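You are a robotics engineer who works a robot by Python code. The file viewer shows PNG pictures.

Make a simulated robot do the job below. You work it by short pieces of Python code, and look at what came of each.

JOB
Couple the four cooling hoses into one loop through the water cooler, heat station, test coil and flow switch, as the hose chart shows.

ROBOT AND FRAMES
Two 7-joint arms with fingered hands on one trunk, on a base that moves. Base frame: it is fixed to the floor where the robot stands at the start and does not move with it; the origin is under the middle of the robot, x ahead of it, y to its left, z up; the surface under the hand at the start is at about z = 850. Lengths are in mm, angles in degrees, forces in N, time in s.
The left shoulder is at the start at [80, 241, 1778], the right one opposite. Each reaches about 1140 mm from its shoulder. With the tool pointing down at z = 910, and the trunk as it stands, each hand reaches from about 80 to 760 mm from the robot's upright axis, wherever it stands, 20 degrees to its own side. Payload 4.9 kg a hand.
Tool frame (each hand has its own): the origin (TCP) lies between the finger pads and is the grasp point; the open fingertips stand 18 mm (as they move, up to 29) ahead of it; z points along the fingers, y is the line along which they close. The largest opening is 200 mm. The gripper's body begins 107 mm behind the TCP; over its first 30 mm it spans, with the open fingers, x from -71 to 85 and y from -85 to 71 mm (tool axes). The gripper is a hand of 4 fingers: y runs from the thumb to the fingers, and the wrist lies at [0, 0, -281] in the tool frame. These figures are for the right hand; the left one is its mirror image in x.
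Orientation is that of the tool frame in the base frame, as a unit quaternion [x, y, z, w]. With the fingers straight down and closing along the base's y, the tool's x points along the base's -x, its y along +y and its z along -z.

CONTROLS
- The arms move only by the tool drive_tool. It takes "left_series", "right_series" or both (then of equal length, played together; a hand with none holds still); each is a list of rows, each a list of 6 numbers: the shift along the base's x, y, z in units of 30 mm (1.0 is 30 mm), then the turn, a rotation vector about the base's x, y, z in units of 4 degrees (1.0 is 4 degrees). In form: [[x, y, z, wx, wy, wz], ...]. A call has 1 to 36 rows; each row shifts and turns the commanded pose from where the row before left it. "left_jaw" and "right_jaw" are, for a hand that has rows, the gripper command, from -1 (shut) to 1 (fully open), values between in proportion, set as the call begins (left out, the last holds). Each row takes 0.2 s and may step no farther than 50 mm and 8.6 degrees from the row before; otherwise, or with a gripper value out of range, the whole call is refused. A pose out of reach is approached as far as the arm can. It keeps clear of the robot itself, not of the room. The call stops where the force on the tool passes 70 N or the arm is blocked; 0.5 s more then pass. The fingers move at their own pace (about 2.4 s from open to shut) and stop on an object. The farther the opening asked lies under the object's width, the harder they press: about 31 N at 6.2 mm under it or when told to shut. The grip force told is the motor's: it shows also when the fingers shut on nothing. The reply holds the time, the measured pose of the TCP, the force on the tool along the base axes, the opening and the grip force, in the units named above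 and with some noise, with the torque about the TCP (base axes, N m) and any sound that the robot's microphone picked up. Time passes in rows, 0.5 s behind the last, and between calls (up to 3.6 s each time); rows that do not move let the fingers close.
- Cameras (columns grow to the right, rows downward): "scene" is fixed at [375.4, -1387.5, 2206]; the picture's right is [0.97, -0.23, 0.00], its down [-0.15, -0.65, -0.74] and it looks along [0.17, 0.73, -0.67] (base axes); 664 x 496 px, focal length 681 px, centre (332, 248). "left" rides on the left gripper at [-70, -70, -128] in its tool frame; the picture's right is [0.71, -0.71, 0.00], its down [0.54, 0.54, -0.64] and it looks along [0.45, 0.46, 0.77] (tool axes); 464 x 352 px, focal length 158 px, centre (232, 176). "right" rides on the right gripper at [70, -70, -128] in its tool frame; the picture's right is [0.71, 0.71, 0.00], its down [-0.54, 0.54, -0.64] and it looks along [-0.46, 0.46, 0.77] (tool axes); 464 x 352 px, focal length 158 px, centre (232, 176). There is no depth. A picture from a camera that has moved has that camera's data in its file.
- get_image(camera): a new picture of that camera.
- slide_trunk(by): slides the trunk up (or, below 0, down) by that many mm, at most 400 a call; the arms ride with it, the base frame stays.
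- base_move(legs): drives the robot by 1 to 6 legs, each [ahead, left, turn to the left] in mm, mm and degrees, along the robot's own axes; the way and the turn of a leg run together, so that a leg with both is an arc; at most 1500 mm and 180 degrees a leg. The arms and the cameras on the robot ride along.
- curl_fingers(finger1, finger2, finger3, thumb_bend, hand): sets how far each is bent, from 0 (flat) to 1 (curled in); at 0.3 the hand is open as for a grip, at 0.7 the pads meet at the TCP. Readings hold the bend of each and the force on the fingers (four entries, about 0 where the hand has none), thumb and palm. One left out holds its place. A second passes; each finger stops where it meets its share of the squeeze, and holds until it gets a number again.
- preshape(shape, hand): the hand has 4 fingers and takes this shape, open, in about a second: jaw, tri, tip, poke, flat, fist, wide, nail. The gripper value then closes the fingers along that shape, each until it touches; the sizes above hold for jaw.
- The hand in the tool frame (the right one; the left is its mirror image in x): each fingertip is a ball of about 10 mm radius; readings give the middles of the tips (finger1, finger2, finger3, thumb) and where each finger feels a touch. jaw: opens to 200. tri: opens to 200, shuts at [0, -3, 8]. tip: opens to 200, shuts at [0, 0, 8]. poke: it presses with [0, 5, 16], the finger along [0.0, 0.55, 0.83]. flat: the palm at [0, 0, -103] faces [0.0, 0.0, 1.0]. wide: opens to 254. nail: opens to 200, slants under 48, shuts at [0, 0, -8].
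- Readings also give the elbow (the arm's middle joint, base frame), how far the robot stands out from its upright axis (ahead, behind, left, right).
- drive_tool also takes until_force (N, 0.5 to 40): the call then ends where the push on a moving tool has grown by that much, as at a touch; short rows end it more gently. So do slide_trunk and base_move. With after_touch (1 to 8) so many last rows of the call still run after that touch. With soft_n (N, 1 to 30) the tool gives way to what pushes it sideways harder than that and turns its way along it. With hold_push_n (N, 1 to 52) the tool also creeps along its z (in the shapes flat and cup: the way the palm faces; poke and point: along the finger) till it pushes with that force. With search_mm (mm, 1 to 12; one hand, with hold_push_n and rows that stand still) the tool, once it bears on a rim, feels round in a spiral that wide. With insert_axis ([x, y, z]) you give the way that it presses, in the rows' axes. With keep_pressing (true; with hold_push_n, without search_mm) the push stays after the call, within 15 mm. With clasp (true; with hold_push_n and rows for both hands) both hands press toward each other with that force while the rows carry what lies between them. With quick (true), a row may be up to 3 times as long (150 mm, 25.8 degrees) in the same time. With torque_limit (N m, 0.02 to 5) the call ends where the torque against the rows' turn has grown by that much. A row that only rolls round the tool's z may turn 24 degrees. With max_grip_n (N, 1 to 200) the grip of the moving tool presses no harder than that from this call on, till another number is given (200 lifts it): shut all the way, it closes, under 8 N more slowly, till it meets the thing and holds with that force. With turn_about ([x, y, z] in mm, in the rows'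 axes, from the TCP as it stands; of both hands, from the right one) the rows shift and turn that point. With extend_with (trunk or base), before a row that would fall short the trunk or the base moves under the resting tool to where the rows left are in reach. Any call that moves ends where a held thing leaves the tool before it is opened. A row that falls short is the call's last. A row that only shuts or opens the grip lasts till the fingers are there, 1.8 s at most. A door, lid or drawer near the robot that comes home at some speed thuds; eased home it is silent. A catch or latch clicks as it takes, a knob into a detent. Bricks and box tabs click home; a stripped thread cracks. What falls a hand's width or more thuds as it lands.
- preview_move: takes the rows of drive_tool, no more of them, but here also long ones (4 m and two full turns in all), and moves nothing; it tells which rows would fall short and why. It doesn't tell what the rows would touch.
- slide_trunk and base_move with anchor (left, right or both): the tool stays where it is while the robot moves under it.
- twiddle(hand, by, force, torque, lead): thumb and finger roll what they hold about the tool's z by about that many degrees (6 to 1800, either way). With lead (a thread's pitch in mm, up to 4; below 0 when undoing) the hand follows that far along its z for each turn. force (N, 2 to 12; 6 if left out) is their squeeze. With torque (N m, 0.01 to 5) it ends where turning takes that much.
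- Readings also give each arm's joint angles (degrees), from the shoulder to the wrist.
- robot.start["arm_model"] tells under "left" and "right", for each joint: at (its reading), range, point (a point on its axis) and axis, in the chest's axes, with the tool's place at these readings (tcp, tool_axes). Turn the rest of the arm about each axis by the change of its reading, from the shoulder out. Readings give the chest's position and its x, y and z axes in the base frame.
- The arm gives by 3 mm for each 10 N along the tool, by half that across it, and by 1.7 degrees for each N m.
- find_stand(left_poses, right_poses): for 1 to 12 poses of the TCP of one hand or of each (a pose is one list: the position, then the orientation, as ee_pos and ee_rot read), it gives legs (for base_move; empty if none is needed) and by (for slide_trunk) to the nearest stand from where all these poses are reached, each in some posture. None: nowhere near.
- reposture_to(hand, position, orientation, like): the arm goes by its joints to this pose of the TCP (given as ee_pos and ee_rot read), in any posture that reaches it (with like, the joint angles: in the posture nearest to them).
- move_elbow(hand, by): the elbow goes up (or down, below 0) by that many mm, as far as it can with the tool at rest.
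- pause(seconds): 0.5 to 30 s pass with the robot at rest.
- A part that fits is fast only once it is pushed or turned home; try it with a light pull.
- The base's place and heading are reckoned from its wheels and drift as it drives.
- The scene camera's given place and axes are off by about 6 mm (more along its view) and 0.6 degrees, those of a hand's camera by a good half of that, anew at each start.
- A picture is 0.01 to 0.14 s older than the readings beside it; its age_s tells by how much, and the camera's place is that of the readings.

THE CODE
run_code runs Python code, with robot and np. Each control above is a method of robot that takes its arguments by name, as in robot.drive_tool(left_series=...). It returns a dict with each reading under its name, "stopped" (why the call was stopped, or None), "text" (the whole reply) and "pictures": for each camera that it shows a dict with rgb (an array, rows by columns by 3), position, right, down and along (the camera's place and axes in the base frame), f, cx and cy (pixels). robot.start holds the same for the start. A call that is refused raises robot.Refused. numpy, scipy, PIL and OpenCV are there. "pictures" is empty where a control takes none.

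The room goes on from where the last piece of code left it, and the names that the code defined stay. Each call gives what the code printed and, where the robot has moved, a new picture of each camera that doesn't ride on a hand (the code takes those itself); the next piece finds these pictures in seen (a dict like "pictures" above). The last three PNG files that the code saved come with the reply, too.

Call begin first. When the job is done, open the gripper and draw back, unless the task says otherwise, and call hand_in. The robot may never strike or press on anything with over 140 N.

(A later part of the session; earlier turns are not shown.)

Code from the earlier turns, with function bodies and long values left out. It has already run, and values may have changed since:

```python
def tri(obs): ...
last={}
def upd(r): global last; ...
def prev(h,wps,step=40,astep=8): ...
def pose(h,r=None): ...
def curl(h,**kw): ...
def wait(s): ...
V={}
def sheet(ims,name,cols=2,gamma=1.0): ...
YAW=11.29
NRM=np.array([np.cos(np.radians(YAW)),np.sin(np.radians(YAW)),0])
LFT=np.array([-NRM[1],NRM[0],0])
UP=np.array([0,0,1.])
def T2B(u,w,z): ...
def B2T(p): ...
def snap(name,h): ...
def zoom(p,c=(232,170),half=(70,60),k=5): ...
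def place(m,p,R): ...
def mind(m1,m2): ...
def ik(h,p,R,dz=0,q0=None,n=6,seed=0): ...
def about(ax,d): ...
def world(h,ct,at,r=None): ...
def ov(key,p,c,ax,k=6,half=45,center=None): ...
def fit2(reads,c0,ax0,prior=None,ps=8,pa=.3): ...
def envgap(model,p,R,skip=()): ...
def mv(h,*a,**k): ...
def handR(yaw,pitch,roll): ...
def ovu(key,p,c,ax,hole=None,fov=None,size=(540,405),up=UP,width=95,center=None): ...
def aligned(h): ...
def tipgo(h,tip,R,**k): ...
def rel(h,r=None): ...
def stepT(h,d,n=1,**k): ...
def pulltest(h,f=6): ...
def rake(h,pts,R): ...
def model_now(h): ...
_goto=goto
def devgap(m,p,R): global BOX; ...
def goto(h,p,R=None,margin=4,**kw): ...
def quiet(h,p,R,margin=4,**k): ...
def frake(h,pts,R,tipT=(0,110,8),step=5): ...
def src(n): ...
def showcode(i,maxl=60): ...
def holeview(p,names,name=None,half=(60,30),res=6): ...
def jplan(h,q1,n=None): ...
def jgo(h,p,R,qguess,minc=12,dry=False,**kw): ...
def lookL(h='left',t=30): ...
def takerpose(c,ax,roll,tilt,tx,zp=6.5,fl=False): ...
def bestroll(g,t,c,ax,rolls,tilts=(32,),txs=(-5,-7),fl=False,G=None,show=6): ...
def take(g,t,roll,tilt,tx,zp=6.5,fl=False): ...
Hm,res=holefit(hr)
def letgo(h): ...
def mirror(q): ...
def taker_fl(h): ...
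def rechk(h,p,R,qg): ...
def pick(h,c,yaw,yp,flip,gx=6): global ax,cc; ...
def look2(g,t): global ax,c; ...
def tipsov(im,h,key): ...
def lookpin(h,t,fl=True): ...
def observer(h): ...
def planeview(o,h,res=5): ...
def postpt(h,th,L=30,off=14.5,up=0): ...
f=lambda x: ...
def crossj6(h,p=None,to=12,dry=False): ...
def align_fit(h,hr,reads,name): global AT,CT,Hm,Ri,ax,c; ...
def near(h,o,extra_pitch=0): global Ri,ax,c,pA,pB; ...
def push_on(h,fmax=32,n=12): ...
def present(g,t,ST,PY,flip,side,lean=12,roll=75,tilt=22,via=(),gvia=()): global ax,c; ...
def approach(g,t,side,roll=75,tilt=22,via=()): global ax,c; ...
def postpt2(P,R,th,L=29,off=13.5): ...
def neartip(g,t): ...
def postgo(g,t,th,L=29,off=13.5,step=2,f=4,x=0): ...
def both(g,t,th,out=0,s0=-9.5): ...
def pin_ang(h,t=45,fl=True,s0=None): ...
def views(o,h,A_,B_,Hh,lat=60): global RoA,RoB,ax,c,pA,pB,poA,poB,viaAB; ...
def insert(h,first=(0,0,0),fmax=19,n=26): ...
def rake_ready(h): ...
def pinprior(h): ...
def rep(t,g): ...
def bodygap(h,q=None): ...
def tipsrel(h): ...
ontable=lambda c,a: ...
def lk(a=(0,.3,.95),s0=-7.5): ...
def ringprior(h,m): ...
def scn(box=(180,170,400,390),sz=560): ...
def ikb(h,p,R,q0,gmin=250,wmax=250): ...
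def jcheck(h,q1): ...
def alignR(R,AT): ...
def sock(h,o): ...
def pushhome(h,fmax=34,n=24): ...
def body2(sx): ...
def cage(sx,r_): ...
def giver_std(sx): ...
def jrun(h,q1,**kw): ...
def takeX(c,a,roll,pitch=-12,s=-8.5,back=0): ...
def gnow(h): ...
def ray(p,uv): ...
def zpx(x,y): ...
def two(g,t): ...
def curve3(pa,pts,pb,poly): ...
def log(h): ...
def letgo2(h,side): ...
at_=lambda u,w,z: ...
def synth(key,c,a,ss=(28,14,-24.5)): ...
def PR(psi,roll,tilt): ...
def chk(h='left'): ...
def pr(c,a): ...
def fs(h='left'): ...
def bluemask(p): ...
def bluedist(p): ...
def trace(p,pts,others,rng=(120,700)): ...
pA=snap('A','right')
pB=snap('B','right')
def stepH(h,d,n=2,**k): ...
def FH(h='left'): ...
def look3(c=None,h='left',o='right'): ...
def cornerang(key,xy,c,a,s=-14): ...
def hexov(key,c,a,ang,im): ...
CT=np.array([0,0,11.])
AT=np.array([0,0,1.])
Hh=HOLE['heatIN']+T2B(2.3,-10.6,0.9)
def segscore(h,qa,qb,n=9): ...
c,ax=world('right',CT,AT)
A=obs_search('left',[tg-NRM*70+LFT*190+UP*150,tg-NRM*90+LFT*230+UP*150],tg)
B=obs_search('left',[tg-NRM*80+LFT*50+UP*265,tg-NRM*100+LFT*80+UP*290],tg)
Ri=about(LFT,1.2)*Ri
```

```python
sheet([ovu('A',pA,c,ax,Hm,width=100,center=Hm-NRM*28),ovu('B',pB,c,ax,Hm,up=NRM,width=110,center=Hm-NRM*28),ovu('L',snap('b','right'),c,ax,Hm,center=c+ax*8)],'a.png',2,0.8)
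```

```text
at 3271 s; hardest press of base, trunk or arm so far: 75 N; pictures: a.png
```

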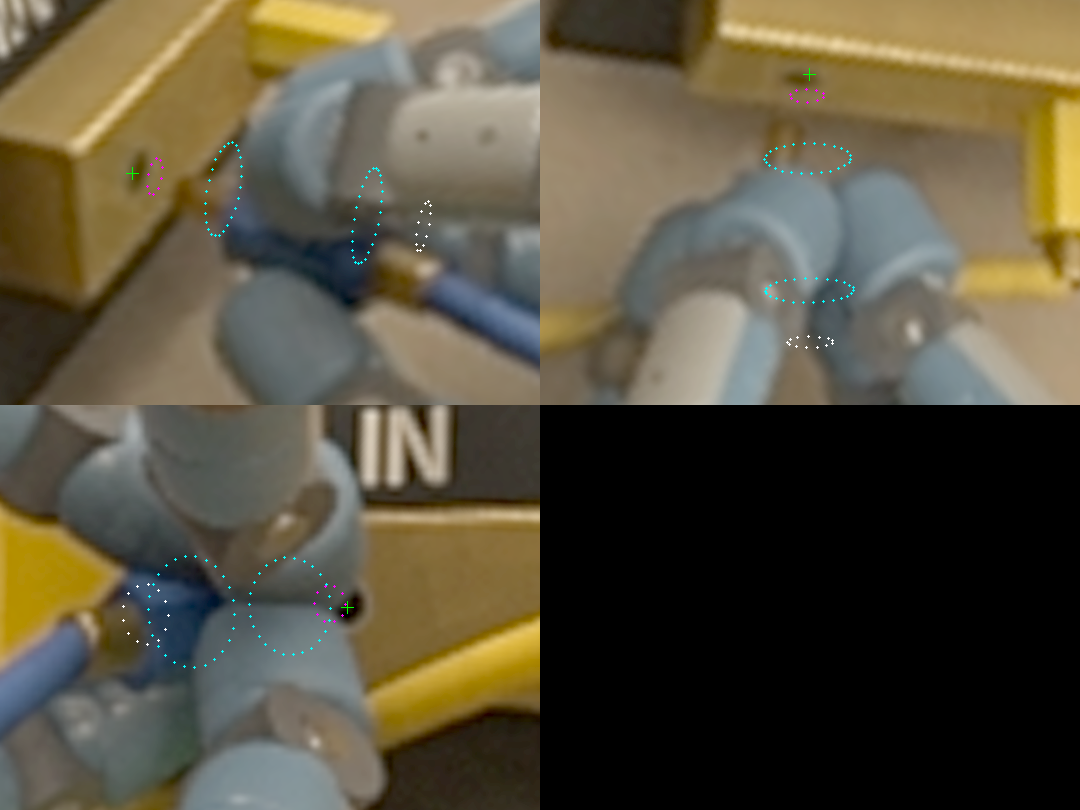

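```python
align_fit('right',{'A':(138,171),'B':(257,78),'L':(350,202)},{'A':[(28,180,196),(-14,375,268),(-24.5,432,285)],'B':[(28,245,126),(None,243,165)],'L':[(-24.5,85,228),(-14,140,224)]},'heatIN')
tipsrel('right')
```

```text
hole [ -5.05 -12.54   0.21] [array([-0.4,  0.4]), array([ 1. , -0.1]), array([-1.1, -0. ])]
fit [ 781.74 -396.13  907.52] [ 1.   -0.02 -0.03] res [ 0.   0.2  1.4  0.8  0.9  1.4  0.7  0.7 -0.9  0.2 -1.   1.  -0.7 -0.6  0.8 -0.4  0.7 -0. ]
tip-hole [-8.83  0.95 -2.92] axis [ 0.98 -0.21 -0.03]
[-2.7   6.74 12.35] [ 0.16 -0.2   0.96]
z axis [ 0.96  0.26 -0.03] (7.5, 17, 11) (7.5, 17, 11)
(np.float64(81.6), 11, 3)
  s -2.9 r 16.7;  s -1.9 r 13.2;  s -4.2 r 14.8;  s 2.2 r 19.7;
at 3271 s; hardest press of base, trunk or arm so far: 75 N; pictures: a.png
```

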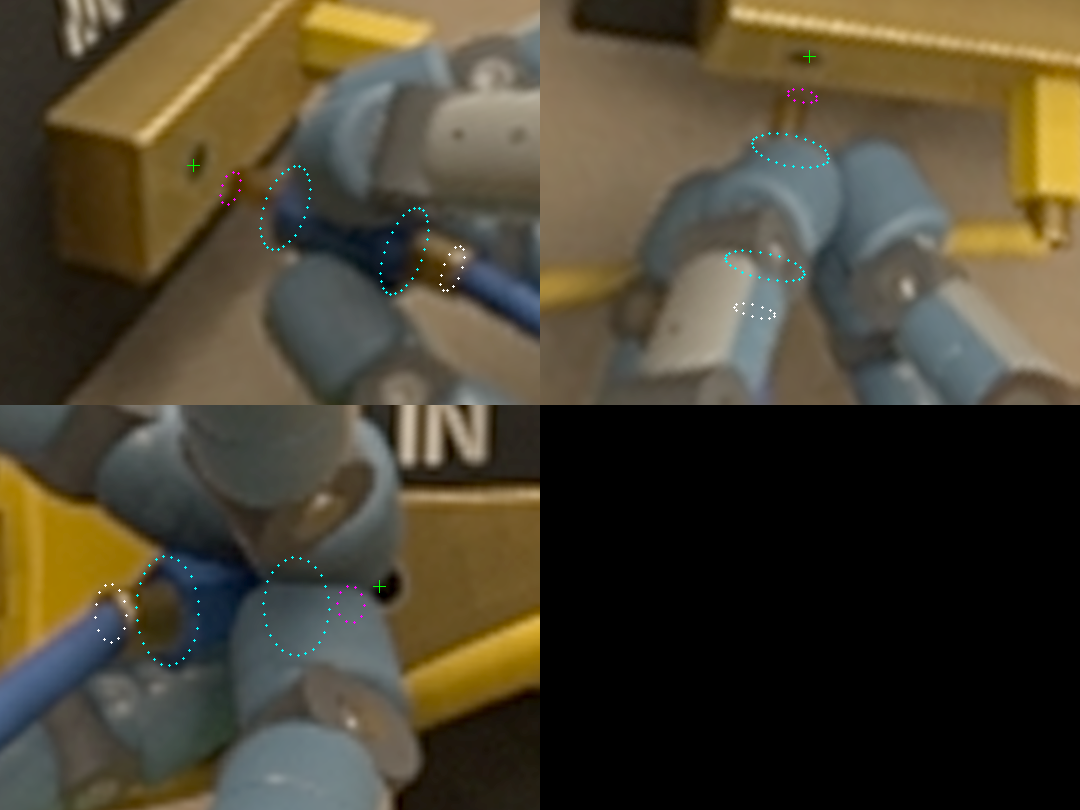

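```python
P,R=pose('right'); r=goto('right',P-NRM*30+UP*12,R,step=5); fs('right')
r=mv('left',T2B(500,-280,1030),pose('left')[1],step=20)
Rl=handR(YAW-55,-45,-17); wl=[(T2B(380,-300,1000),handR(YAW-55,-45,-75)),(T2B(240,-380,860),Rl)]
print(prev('left',wl)[:300]); q=np.array(last['left_joint angles'])
for p_,R_ in wl:
    o=ikb('left',p_,R_,q); q=o[1]; print(o,bodygap('left',q)[0],envgap(model_now('left'),p_,R_))
Ru=handR(YAW,-10,-135); print(prev('right',[(T2B(620,-570,1100),Ru),(T2B(620,-580,1300),Ru)])[:200])
for z_ in (1100,1300):
    r=goto('right',T2B(620,-575,z_),Ru,step=12); print(r['stopped'],r['right_joint angles'],bodygap('right')[0]); fs('right')
```

```text
[0.7, 0.65, 0.7, 0.7] [5.6, 5.3, 6.9, 0.0] [11.2, -12.6, 19.6, -12.7] [[5.9, -1.0, 7.1], [-2.2, 15.4, 9.7], [-8.9, -1.8, 9.5], None]
every row is in reach
left fingertips at the last pose, as now bent (base frame): [[297.0, -361.0, 861.0], [338.0, -341.0, 876.0], [332.0, -302.0, 846.0], [290.0, -322.0, 830.0]]
(0.0, array([-27.1, -28.8,  24.4, 122.7,  46.1, -66. ,  22.4])) 327 (109.4, 2, 11)
(0.0, array([-19.7, -39.7,   2.2, 110.2,  42.7, -39.3, -44.3])) 262 (67.2, 2, 11)
every row is in reach
right fingertips at the last pose, as now bent (base frame): [[728.0, -456.0, 1291.0], [729.0, -433.0, 1283.0], [730.0, -441.0, 1310.0], [735.0, -455.0, 1306.0]]
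None [-47.8, -14.4, 24.3, 106.7, -54.5, -26.2, -73.5] 299
[0.71, 0.64, 0.7, 0.7] [5.5, 5.7, 7.5, 0.0] [11.2, -12.6, 20.0, -12.7] [[5.5, -0.7, 6.8], [-1.1, 15.5, 11.0], [-8.7, -1.8, 10.7], None]
STOPPED stopped in row 12 (right hand): the held thing left the tool; the commanded pose is now the measured one
  goto err [ -0.47  -1.21 -78.2 ] 0.1 ["right joints allow a turn about the tool's z of: [290.0, -110.0]", 'hardest press of base, trunk or arm so far: 75 N', 'stops so far: 5, the hardest at 89 N', 'stopped in row 12 (right hand): the held thing left the tool; the commanded pose is now the measured one']
stopped in row 12 (right hand): the held thing left the tool; the commanded pose is now the measured one [-52.5, -12.9, 30.4, 122.4, -32.4, -38.6, -97.9] 302
[0.71, 0.63, 0.7, 0.7] [0.0, 4.0, 0.1, 0.0] [11.2, -12.6, 21.4, -12.7] [None, [-0.1, 15.8, 11.5], None, None]
at 3285 s; hardest press of base, trunk or arm so far: 75 N; pictures: scene
```

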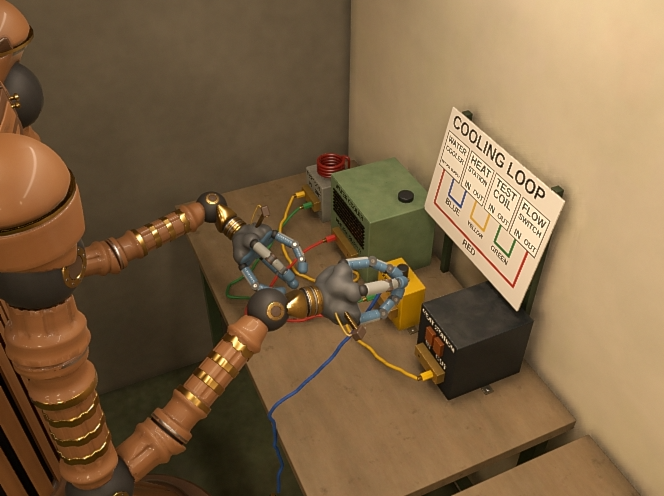

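```python
b=snap('b','right'); P,R=pose('right'); print(last['t'],last['right_fingertips'],last['right_finger forces'],last['right_touch'])
a=snap('A','left')
sheet([ovu('L',b,*world('right',CT,AT),center=P,width=130),zoom(b,(232,176),(232,176),1),zoom(snap('s','scene'),(370,300),(67,50),4),a['rgb']],'a.png',2,0.8)
```

```text
3284.6 [[11.2, -0.1, 5.5], [3.1, 21.4, 13.9], [-12.6, -3.3, 6.1], [0.5, -12.7, 10.0]] [0.0, 4.0, 0.1, 0.0, 0.0, 0.0] [None, [-0.1, 15.8, 11.5], None, None]
at 3288 s; hardest press of base, trunk or arm so far: 75 N; pictures: a.png
```

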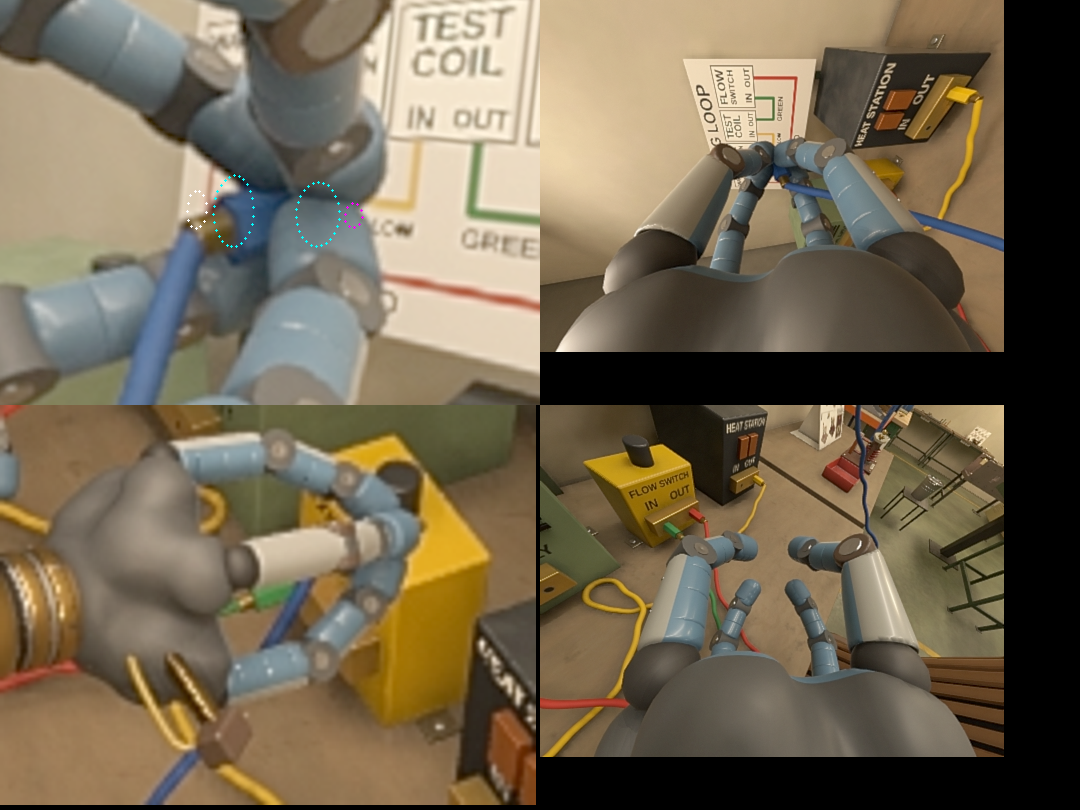

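```python
m=bluemask(a); pts=[(float(np.round(np.mean(np.where(m[v,310:345])[0])+310+.5,1)),v+.5) for v in range(30,135,12) if m[v,310:345].any()]
HP=trace(a,pts,[V['s']],rng=(200,600))
curl('right',finger2=0.712); fs('right'); print(last['right_fingertips'],B2T(pose('left')[0]),B2T(pose('left')[1].apply([0,0,1])))
```

```text
(319.0, 30.5) [ 523. -567. 1099.] -1.0
(323.0, 42.5) [ 506. -572. 1088.] -0.6
(322.5, 54.5) [ 495. -574. 1074.] -0.7
(321.5, 66.5) [ 484. -572. 1059.] -1.0
(325.0, 78.5) [ 465. -577. 1045.] -1.3
(324.5, 90.5) [ 451. -575. 1028.] -1.1
(325.5, 102.5) [ 433. -575. 1011.] -0.8
(327.5, 114.5) [ 411. -575.  993.] -1.2
(329.0, 126.5) [ 390. -572.  975.] -1.3
[0.71, 0.63, 0.7, 0.7] [0.0, 6.9, 8.3, 0.1] [11.2, -12.5, 20.3, -12.7] [None, [-0.2, 14.9, 11.6], [-8.1, -0.3, 10.6], None]
[[11.2, -0.1, 5.5], [2.5, 20.3, 14.0], [-12.5, -3.9, 5.9], [0.5, -12.7, 10.0]] [ 501.08 -277.98 1030.5 ] [ 0.4  -0.85 -0.34]
at 3292 s; hardest press of base, trunk or arm so far: 75 N; pictures: scene
```

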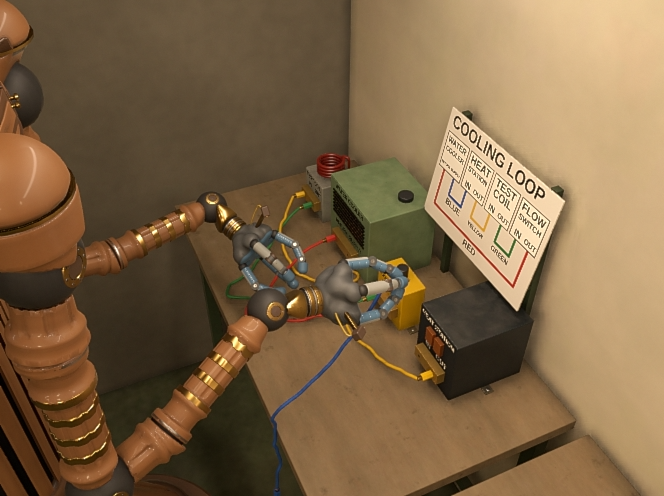

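```python
for p_,R_ in wl:
    r=mv('left',p_,R_,step=25); print(r['stopped'],r['left_joint angles'],bodygap('left')[0]); fs('right')
V['h0']=snap('h0','left'); V['s0']=snap('s0','scene')
R1=handR(YAW-50,-45,-17); r=mv('left',T2B(270,-450,730),R1,step=25); print(r['stopped'],r['left_joint angles'],bodygap('left')[0]); fs('right'); print(last['right_fingertips'])
V['h1']=snap('h1','left')
sheet([V['h0'],V['h1']],'a.png',2,0.6)
for k in ('h0','h1'): print(np.round(B2T(V[k]['position'])))
```

```text
None [-31.4, -30.2, 26.5, 123.3, 46.2, -64.1, 24.9] 339
[0.71, 0.63, 0.7, 0.7] [0.0, 7.2, 8.9, 0.0] [11.2, -12.5, 21.0, -12.7] [None, [-0.8, 15.2, 11.7], [-7.9, -0.9, 9.1], None]
None [-45.6, -41.7, 8.4, 110.4, 32.0, -27.6, -17.9] 284
[0.71, 0.63, 0.7, 0.7] [0.1, 7.3, 8.9, 0.1] [11.2, -12.5, 21.0, -12.7] [None, [-0.3, 15.1, 11.7], [-8.6, -0.2, 8.4], None]
None [-39.6, -25.4, 0.5, 83.3, 27.6, -14.7, -16.4] 235
[0.71, 0.63, 0.7, 0.7] [0.1, 7.2, 8.9, 0.0] [11.2, -12.5, 21.0, -12.7] [None, [0.1, 15.6, 11.7], [-7.5, -1.2, 9.4], None]
[[11.2, -0.1, 5.5], [3.9, 21.0, 13.6], [-12.5, -3.9, 5.9], [0.5, -12.7, 10.0]]
[  94. -329.  919.]
[ 123. -414.  790.]
at 3308 s; hardest press of base, trunk or arm so far: 75 N; pictures: scene, a.png
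```

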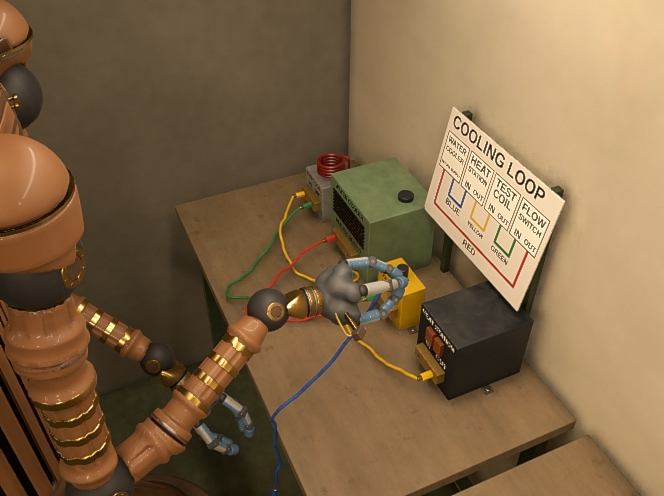

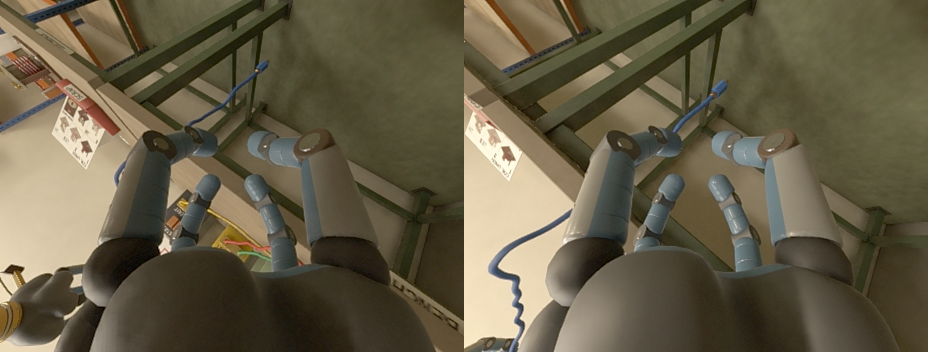

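```python
X,e=tri([(V['h0'],262.5,66.5),(V['h1'],255.5,88.5)]); print(B2T(X),e)
X2,e=tri([(V['h0'],240,88),(V['h1'],228,112)]); print(B2T(X2),e)
a2=-UP+NRM*.2; a2/=np.linalg.norm(a2)
sheet([ov('T0',V['h0'],X,a2,k=10,half=27),ov('T1',V['h1'],X,a2,k=10,half=27)],'a.png',2,0.7)
for hd in (-80,-50,-20):
  for dz in (0,-100):
    o=ik('left',X,handR(YAW+hd,-45,-17),dz=dz,q0=np.array(last['left_joint angles']))[0]; print(hd,dz,o[:4],bodygap('left',o[2])[0])
```

```text
[ 330.79 -539.16  544.42] [array([-0.4,  0.1]), array([ 0.5, -0. ])]
[ 377.62 -572.76  588.42] [array([0.5, 0.1]), array([-0.7, -0.1])]
-80 0 (53.9, 9.0, array([ -35.,   16.,   21.,   11.,   82.,  -30., -122.]), array([ 144., -273., 1188.])) 266
-80 -100 (0.0, 40.0, array([-20.,   3.,  -8.,  42.,  71., -36., -91.]), array([  63., -218., 1062.])) 249
-50 0 (40.6, 9.0, array([-42.,  13.,  -8.,  11.,  -2.,  18.,  21.]), array([ 106., -292., 1181.])) 224
-50 -100 (0.0, 49.0, array([-33.,  -4.,  -9.,  51.,  70.,  -5., -58.]), array([   9., -199., 1058.])) 222
-20 0 (49.6, 9.0, array([-51.,  16., -35.,  11.,  99.,  28., -21.]), array([  81., -327., 1186.])) 185
-20 -100 (0.0, 43.0, array([-32.,   1., -31.,  45., 108.,  31., -59.]), array([  28., -230., 1060.])) 181
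at 3308 s; hardest press of base, trunk or arm so far: 75 N; pictures: a.png
```

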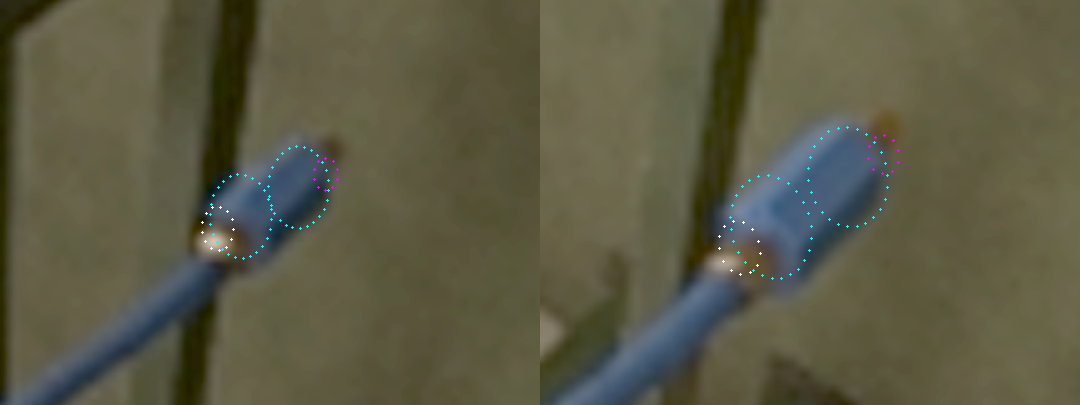

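```python
r=upd(robot.base_move(legs=[[-35,0,0]],anchor='both')); print(r['stopped'],B2T(r['chest position']),B2T(r['right_ee_pos']),B2T(r['left_ee_pos'])); fs('right')
r=upd(robot.slide_trunk(by=-170,anchor='right')); print(r['stopped'],B2T(r['chest position']),B2T(r['right_ee_pos']),B2T(r['left_ee_pos']),bodygap('left')[0],bodygap('right')[0]); fs('right')
wait(1); V['h2']=snap('h2','left'); print(np.round(B2T(V['h2']['position'])))
sheet([zoom(V['h2'],(232,176),(232,176),2)],'a.png',1,0.6)
```

```text
None [-108.68 -426.88 1604.7 ] [ 619.48 -576.74 1220.5 ] [ 271.66 -450.5   729.6 ]
[0.71, 0.63, 0.7, 0.7] [0.0, 7.3, 9.0, 0.0] [11.2, -12.5, 21.0, -12.7] [None, [0.1, 14.5, 11.7], [-8.1, -0.4, 8.7], None]
None [-108.99 -425.9  1435.4 ] [ 619.89 -576.21 1221.9 ] [ 271.82 -449.72  560.2 ] 254 244
[0.71, 0.63, 0.7, 0.7] [0.0, 7.2, 9.0, 0.1] [11.2, -12.5, 21.0, -12.7] [None, [-0.5, 15.7, 11.5], [-7.8, -0.5, 9.3], None]
[ 123. -413.  619.]
at 3314 s; hardest press of base, trunk or arm so far: 75 N; pictures: scene, a.png
```

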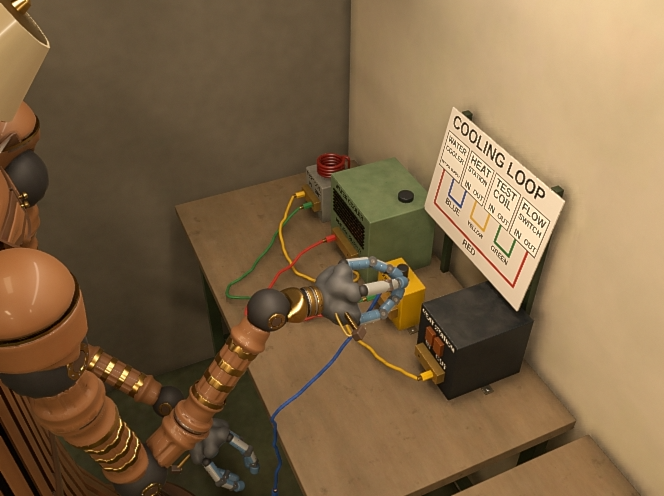

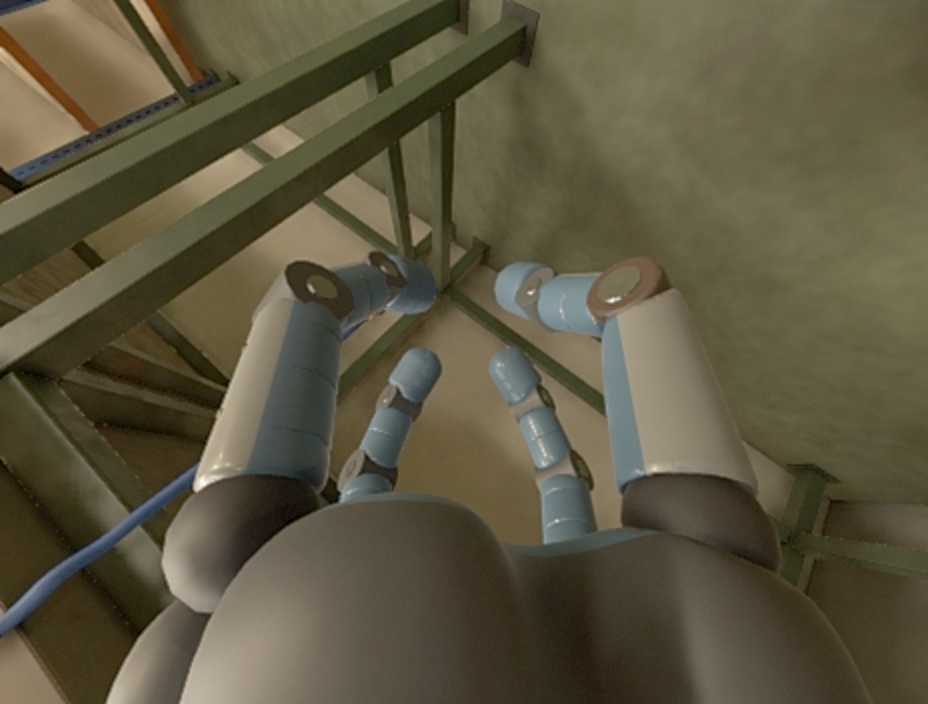

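```python
Xg=T2B(335,-560,520); curl('left',finger1=.56,finger3=.56,finger2=.42,thumb_bend=.42)
for k,R_ in (('h2',handR(YAW-50,-40,-17)),('h3',handR(YAW-95,-35,-17))):
    r=mv('left',Xg-R_.apply([0,0,85]),R_,step=20); wait(.7); V[k]=snap(k,'left'); print(r['stopped'],r['left_joint angles'],bodygap('left')[0],np.round(B2T(V[k]['position']))); fs('right')
sheet([V['h2'],V['h3'],ov('T0',V['h2'],Xg,a2),ov('T1',V['h3'],Xg,a2)],'a.png',2,0.6)
```

```text
None [-41.4, -17.8, 0.6, 77.8, 29.2, -11.8, -16.7] 232 [ 141. -471.  623.]
[0.71, 0.63, 0.7, 0.7] [0.1, 7.1, 9.0, 0.0] [11.2, -12.5, 21.0, -12.7] [None, [-0.4, 16.2, 13.0], [-8.4, -1.5, 8.5], None]
Traceback (most recent call last):
  File "code449", line 4, in <module>
    r=mv('left',Xg-R_.apply([0,0,85]),R_,step=20); wait(.7); V[k]=snap(k,'left'); print(r['stopped'],r['left_joint angles'],bodygap('left')[0],np.round(B2T(V[k]['position']))); fs('right')
  File "code71", line 2, in mv
    def mv(h,*a,**k): return (lgoto if h=='left' else goto)(*a,**k) if h=='left' else goto(h,*a,**k)
                             ~~~~~~~~~~~~~~~~~~~~~~~~~~~~~~^^^^^^^^
  File "code15", line 14, in lgoto
    r=goto('left',p0+(p-p0)*i/n,Rot.from_rotvec(w*i/n)*R0,**kw)
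  File "code101", line 22, in goto
    if 'until_force' not in kw and envgap(m,pp,RR)[0]<min(3,envgap(m,p0,R0)[0]-.5): raise RuntimeError(f'too near the table at {B2T(pp)}')
                                                                                    ^^^^^^^^^^^^^^^^^^^^^^^^^^^^^^^^^^^^^^^^^^^^^^^^^^^^^^
RuntimeError: too near the table at [ 326.82 -496.39  570.41]
at 3319 s; hardest press of base, trunk or arm so far: 75 N; pictures: scene
```

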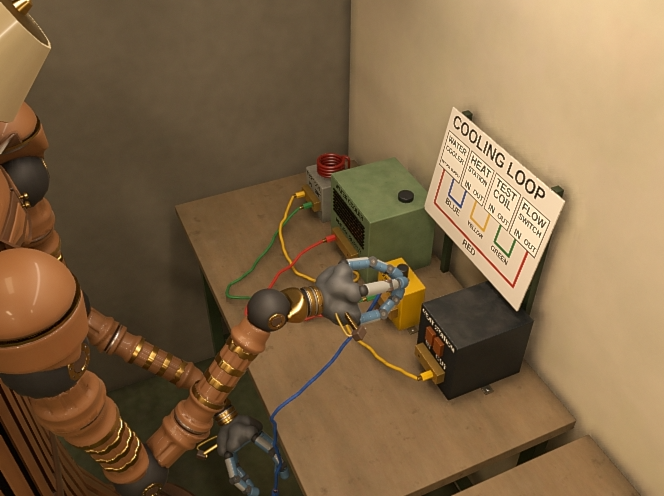

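```python
wait(.5); V['h3']=snap('h3','left'); P,R=pose('left'); print(B2T(P),B2T(R.apply([0,0,1])),np.round(B2T(V['h3']['position'])),last['left_joint angles']); fs('right')
sheet([V['h2'],V['h3'],ov('T0',V['h2'],Xg,a2),ov('T1',V['h3'],Xg,a2)],'a.png',2,0.6)
```

```text
[ 317.78 -499.38  572.1 ] [ 0.23 -0.76 -0.61] [ 192. -402.  615.] [-75.4, -15.1, 36.4, 70.1, 79.5, -30.8, -73.1]
[0.71, 0.63, 0.7, 0.7] [0.0, 7.1, 9.0, 0.0] [11.2, -12.5, 21.0, -12.7] [None, [0.2, 15.8, 12.6], [-7.8, -0.9, 9.7], None]
at 3320 s; hardest press of base, trunk or arm so far: 75 N; pictures: scene, a.png
```

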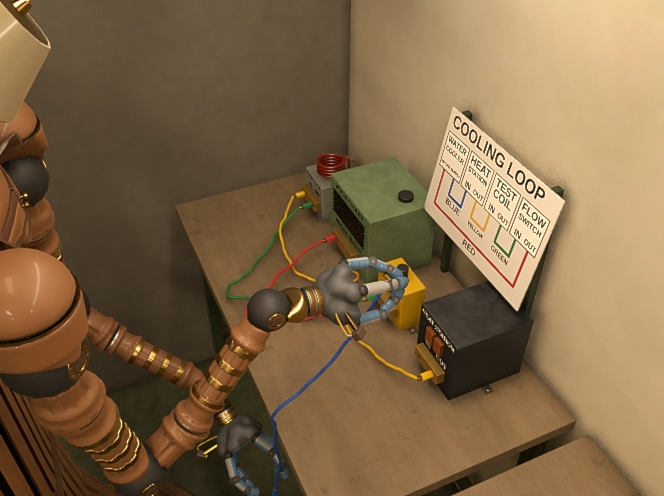

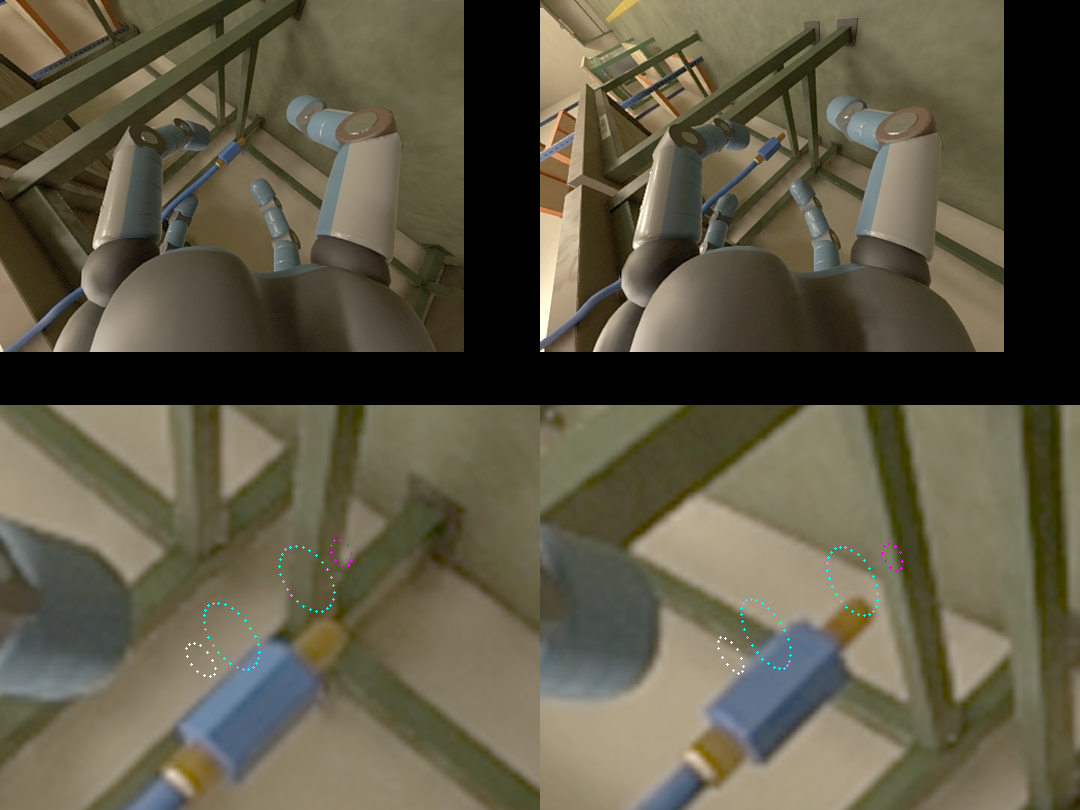

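```python
_=ov('T2',V['h1'],X,a2,k=10,half=27)
cc,aa=fit2({'T0':[(28,335,223),(14,297,263),(-14,208,347),(-24.5,176,377)],'T1':[(28,325,203),(14,282,243),(-14,195,330),(-24.5,158,363)],'T2':[(28,348,122),(-24.5,190,270)]},Xg,a2,ps=30,pa=.5)
print(B2T(cc),B2T(aa))
sheet([hexov(k_,cc,aa,0,ov(k_,V[v_],cc,aa,k=10,half=27)) for k_,v_ in (('T0','h2'),('T1','h3'),('T2','h1'))],'a.png',2,0.8)
```

```text
fit [ 431.43 -467.26  544.76] [-0.07  0.01 -1.  ] res [ 0.9 -0.1  0.  -0.4  0.8  0.7  1.1  0.2  0.4  0.5  0.6  0.2 -0.7  0.  -0.   0.4 -2.4 -0.4 -2.1 -2.  -0.2  0.5  0.8 -0.  -0.5]
[ 331.61 -542.68  544.76] [-0.06  0.02 -1.  ]
at 3320 s; hardest press of base, trunk or arm so far: 75 N; pictures: a.png
```

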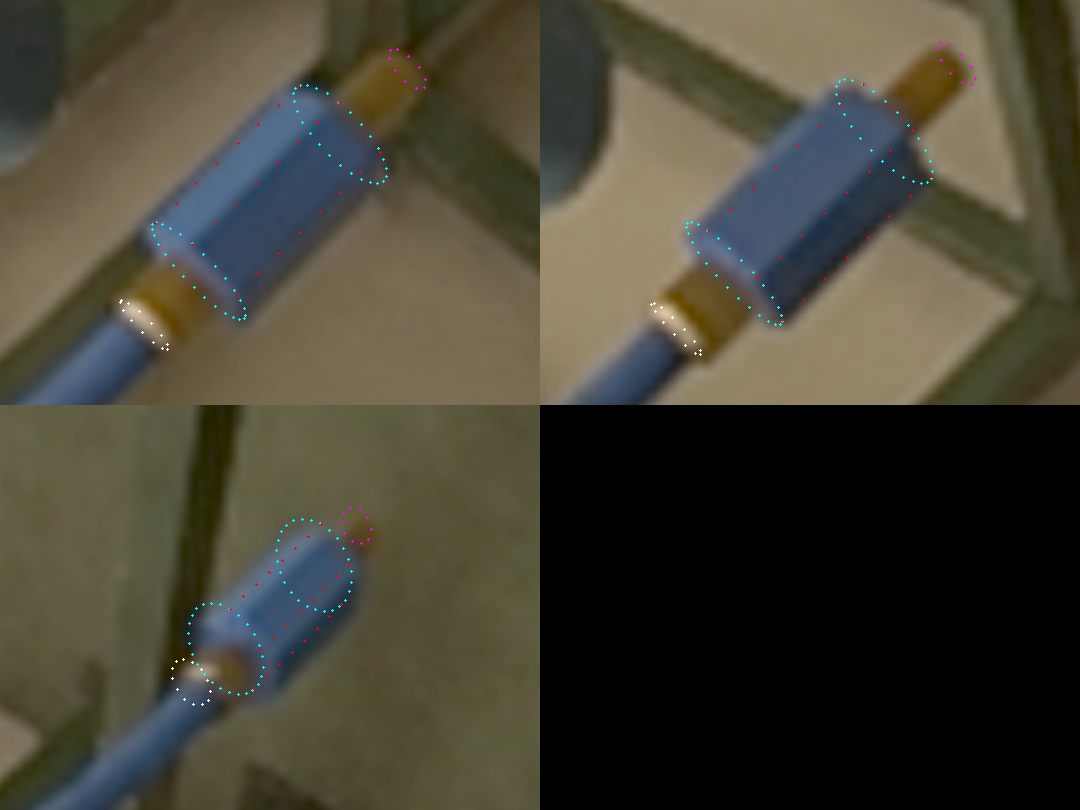

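```python
m=bluemask(V['h3']); pts=[]
for u_ in list(range(212,165,-6))+list(range(76,5,-12)):
    vs=np.where(m[150:,u_])[0]
    if len(vs): pts.append((u_+.5,float(np.round(vs.mean()+150.5,1))))
HP=trace(V['h3'],pts,[V['h2'],V['h1'],V['h0']],rng=(150,330))
```

```text
(212.5, 165.5) [ 334. -543.  577.] -4.8
(206.5, 171.5) [ 337. -545.  587.] -4.4
(200.5, 176.5) [ 338. -547.  597.] -5.1
(194.5, 181.5) [ 338. -547.  607.] -4.2
(188.5, 186.5) [ 339. -549.  616.] -4.7
(182.5, 191.5) [ 339. -549.  626.] -5.5
(176.5, 196.5) [ 341. -552.  635.] -5.0
(170.5, 201.5) [ 339. -550.  644.] -5.2
(76.5, 286.5) [ 292. -502.  720.] 53.7
(64.5, 293.5) [ 285. -498.  720.] 53.6
(52.5, 302.8) [ 337. -553.  792.] 53.1
at 3320 s; hardest press of base, trunk or arm so far: 75 N; pictures: none, as the robot has not moved
```

```python
HL=np.array([T2B(*p) for p in ((334,-543,577),(338,-547,600),(340,-550,640),(342,-555,700),(343,-560,790))])
HS=[(HL[i],HL[i+1],4.) for i in range(len(HL)-1)]
pt_=cc-5.5*aa; mL=model_now('left'); print(last['left_fingertips'])
for pitch in (-45,-52):
  for roll in (-12,-17,-22,-28):
    hd=-57-np.degrees(np.arctan(np.sin(np.radians(-roll))*np.sin(np.radians(-pitch))/np.cos(np.radians(roll))))
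    R_=handR(YAW+hd,pitch,roll); p_=pt_-R_.apply([0,0,7.3])
    g=[mind(HS,place(mL,p_-R_.apply([0,0,d]),R_)) for d in (0,15,30,45,60,80)]
    print(pitch,roll,round(hd),np.round(R_.inv().apply(aa),2),[(float(x[0]),x[2]) for x in g],envgap(mL,p_,R_))
```

```text
[[-44.7, -0.2, 8.2], [0.2, 78.7, 8.1], [44.9, 0.4, 8.0], [-0.2, -79.6, 7.5]]
-45 -12 -66 [ 0.11 -0.73  0.67] [(-3.4, 6), (-2.0, 6), (-1.7, 7), (-2.1, 8), (-2.8, 8), (3.1, 8)] (15.2, 17, 11)
-45 -17 -69 [ 0.17 -0.72  0.67] [(2.9, 6), (4.3, 6), (4.6, 7), (4.1, 8), (3.1, 8), (7.9, 8)] (10.7, 17, 11)
-45 -22 -73 [ 0.23 -0.7   0.68] [(8.9, 6), (10.7, 6), (10.8, 7), (10.0, 8), (8.9, 8), (13.3, 8)] (6.7, 17, 11)
-45 -28 -78 [ 0.29 -0.67  0.68] [(16.0, 6), (18.1, 6), (18.0, 7), (16.7, 8), (15.7, 8), (19.9, 8)] (1.1, 17, 11)
-52 -12 -67 [ 0.09 -0.65  0.76] [(-4.7, 6), (-3.6, 6), (-2.8, 6), (-1.9, 7), (-2.1, 8), (-3.0, 8)] (6.4, 17, 11)
-52 -17 -71 [ 0.14 -0.63  0.76] [(1.0, 6), (2.3, 6), (3.5, 6), (4.3, 7), (4.0, 8), (2.9, 8)] (1.9, 12, 11)
-52 -22 -75 [ 0.19 -0.62  0.76] [(6.6, 6), (8.1, 6), (9.8, 6), (10.4, 7), (9.8, 8), (8.5, 8)] (-3.1, 12, 11)
-52 -28 -80 [ 0.25 -0.59  0.77] [(13.0, 6), (15.1, 6), (17.0, 6), (17.5, 7), (16.4, 8), (15.3, 8)] (-9.5, 17, 11)
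at 3320 s; hardest press of base, trunk or arm so far: 75 N; pictures: none, as the robot has not moved
```

```python
Rd=handR(YAW-70.5,-46,-19); pd=pt_-Rd.apply([0,0,7.3])
r=_goto('left',pd-Rd.apply([0,0,75]),Rd,step=12); print(r['stopped'],r['left_joint angles'],bodygap('left')[0],B2T(r['left_elbow']))
curl('left',finger1=.6,finger3=.6)
r=quiet('left',pd-Rd.apply([0,0,35]),Rd,step=6,until_force=3); wait(.5); V['t0']=snap('t','left'); print(r['stopped'])
r=quiet('left',pd,Rd,step=3,until_force=3); wait(.7); V['t1']=snap('t','left'); print(r['stopped'],r['left_joint angles'],bodygap('left')[0]); P,R=pose('left'); print(R.inv().apply(pt_-P)); fs('right')
sheet([hexov('T0',cc,aa,3,ov('T0',V['t0'],cc,aa,k=8,half=34)),hexov('T1',cc,aa,3,tipsov(ov('T1',V['t1'],cc,aa,k=6),'left','T1')),V['t1']],'a.png',2,0.8)
```

```text
None [-72.2, -19.6, 30.3, 85.2, 47.9, -34.1, -35.8] 316 [ -38.71  -66.71 1003.  ]
None
None [-73.2, -9.0, 34.5, 69.4, 51.8, -31.2, -47.5] 278
[-0.18 -0.31  7.07]
[0.71, 0.63, 0.7, 0.7] [0.0, 7.2, 9.0, 0.0] [11.2, -12.5, 21.0, -12.7] [None, [0.3, 15.9, 12.2], [-7.9, -0.6, 9.0], None]
at 3329 s; hardest press of base, trunk or arm so far: 75 N; pictures: scene, a.png
```

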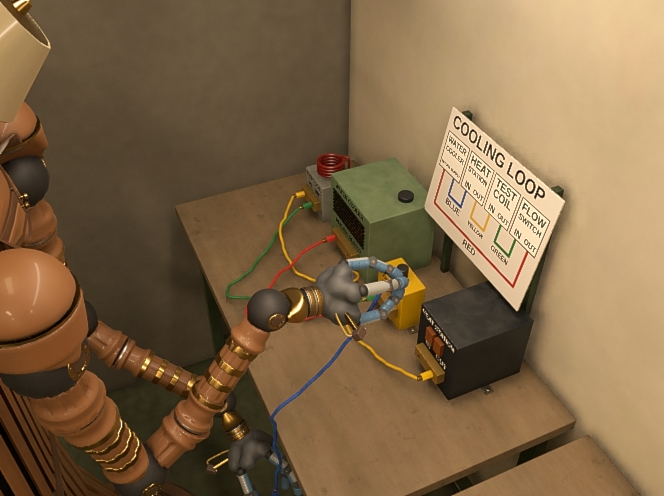

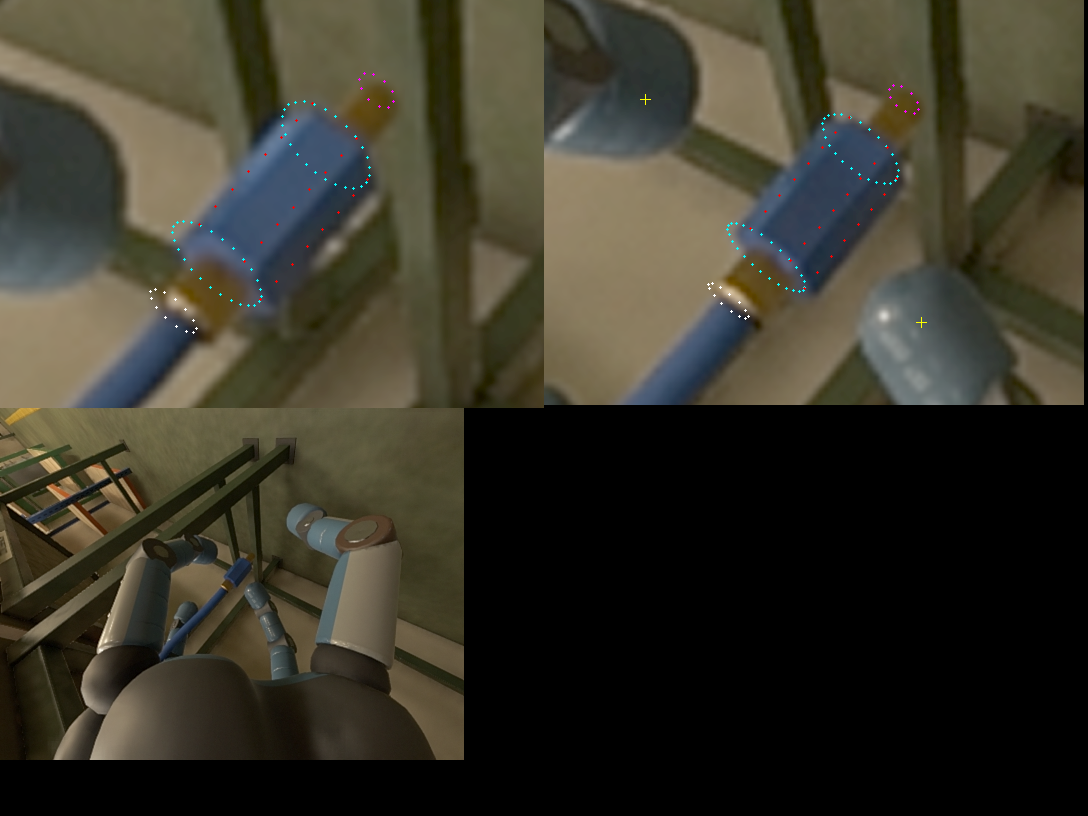

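```python
stepH('left',(0.5,0,0)); curl('left',finger1=0.655,finger3=0.655); r=curl('left',finger1=0.76,finger3=0.76); r=wait(1); fs('left'); print(last['left_fingertips']); fs('right')
sheet([hexov('T',cc,aa,3,tipsov(ov('T',snap('t','left'),cc,aa),'left','T')),zoom(V['t'],(232,160),(135,101),2)],'a.png',2,0.8)
```

```text
[0.68, 0.42, 0.68, 0.42] [8.0, 0.0, 7.8, 0.0] [-15.4, 16.3, 78.7, -79.6] [[-7.8, 0.0, 6.5], None, [9.1, -1.8, 7.2], None]
[[-15.4, 0.2, 6.6], [0.2, 78.7, 8.1], [16.3, 0.1, 8.1], [-0.2, -79.6, 7.5]]
[0.71, 0.63, 0.7, 0.7] [0.1, 7.2, 9.1, 0.1] [11.2, -12.5, 21.0, -12.7] [None, [0.4, 15.9, 12.1], [-8.4, -1.0, 9.4], None]
at 3332 s; hardest press of base, trunk or arm so far: 75 N; pictures: scene, a.png
```

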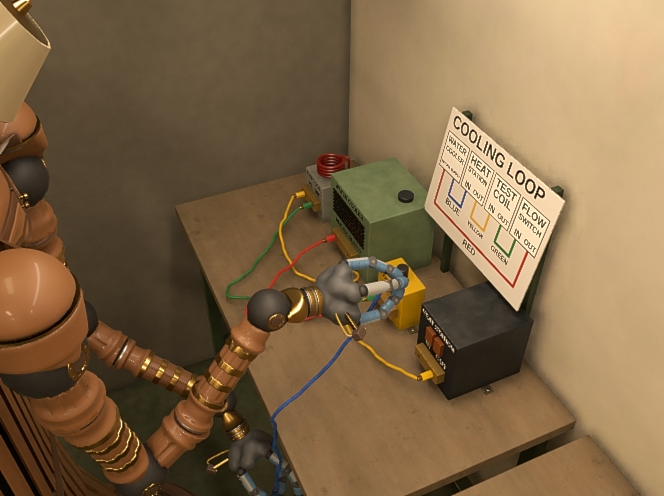

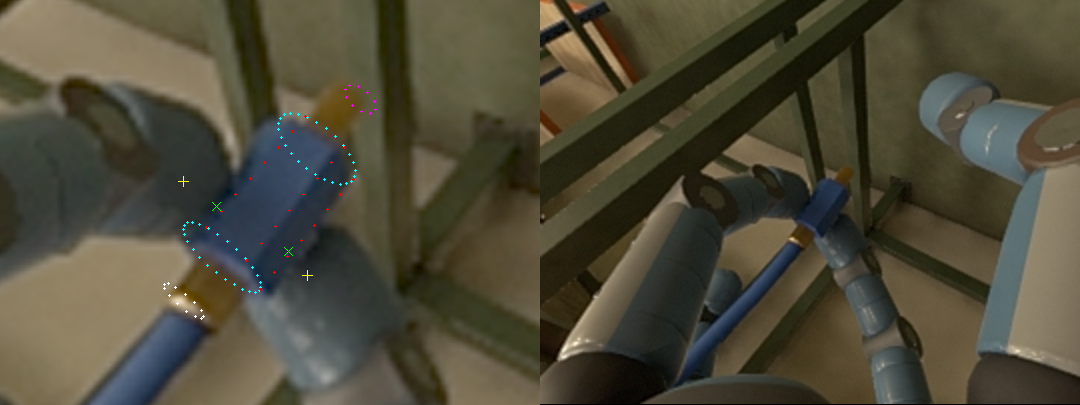

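```python
R1=handR(YAW-72,-56,-27); p1=T2B(295,-548,556)-R1.apply([0,0,7.3]); print(envgap(model_now('left'),p1,R1))
r=quiet('left',p1,R1,step=4,astep=2); wait(.5); fs('left'); print(r['left_joint angles'],bodygap('left')[0])
ims=lookpin('left',52)
for b in (0.52,0.6,0.635):
    r=curl('left',finger2=b,thumb_bend=b); fs('left')
ims+=lookpin('left',52)
sheet(ims,'a.png',2,0.8)
```

```text
(20.4, 17, 11)
[0.68, 0.42, 0.68, 0.42] [7.9, 0.0, 7.7, 0.0] [-15.4, 16.3, 78.7, -79.6] [[-8.0, 0.4, 7.0], None, [8.9, -2.1, 6.6], None]
[-70.7, -10.3, 26.1, 77.2, 28.2, -39.5, -14.3] 263
[0.68, 0.52, 0.68, 0.52] [7.9, 0.0, 7.6, 0.0] [-15.4, 16.3, 55.3, -54.5] [[-8.2, -0.1, 6.0], None, [9.7, -2.0, 6.9], None]
[0.68, 0.59, 0.68, 0.6] [7.8, 0.0, 7.6, 0.0] [-15.4, 16.3, 35.8, -35.7] [[-7.5, 1.0, 5.4], None, [9.3, -2.4, 6.0], None]
[0.68, 0.63, 0.68, 0.64] [6.9, 0.0, 7.4, 3.6] [-14.6, 15.6, 28.1, -22.6] [[-8.8, 1.8, 6.7], None, [7.3, 0.6, 7.4], [1.2, -15.2, 12.5]]
at 3338 s; hardest press of base, trunk or arm so far: 75 N; pictures: scene, a.png
```

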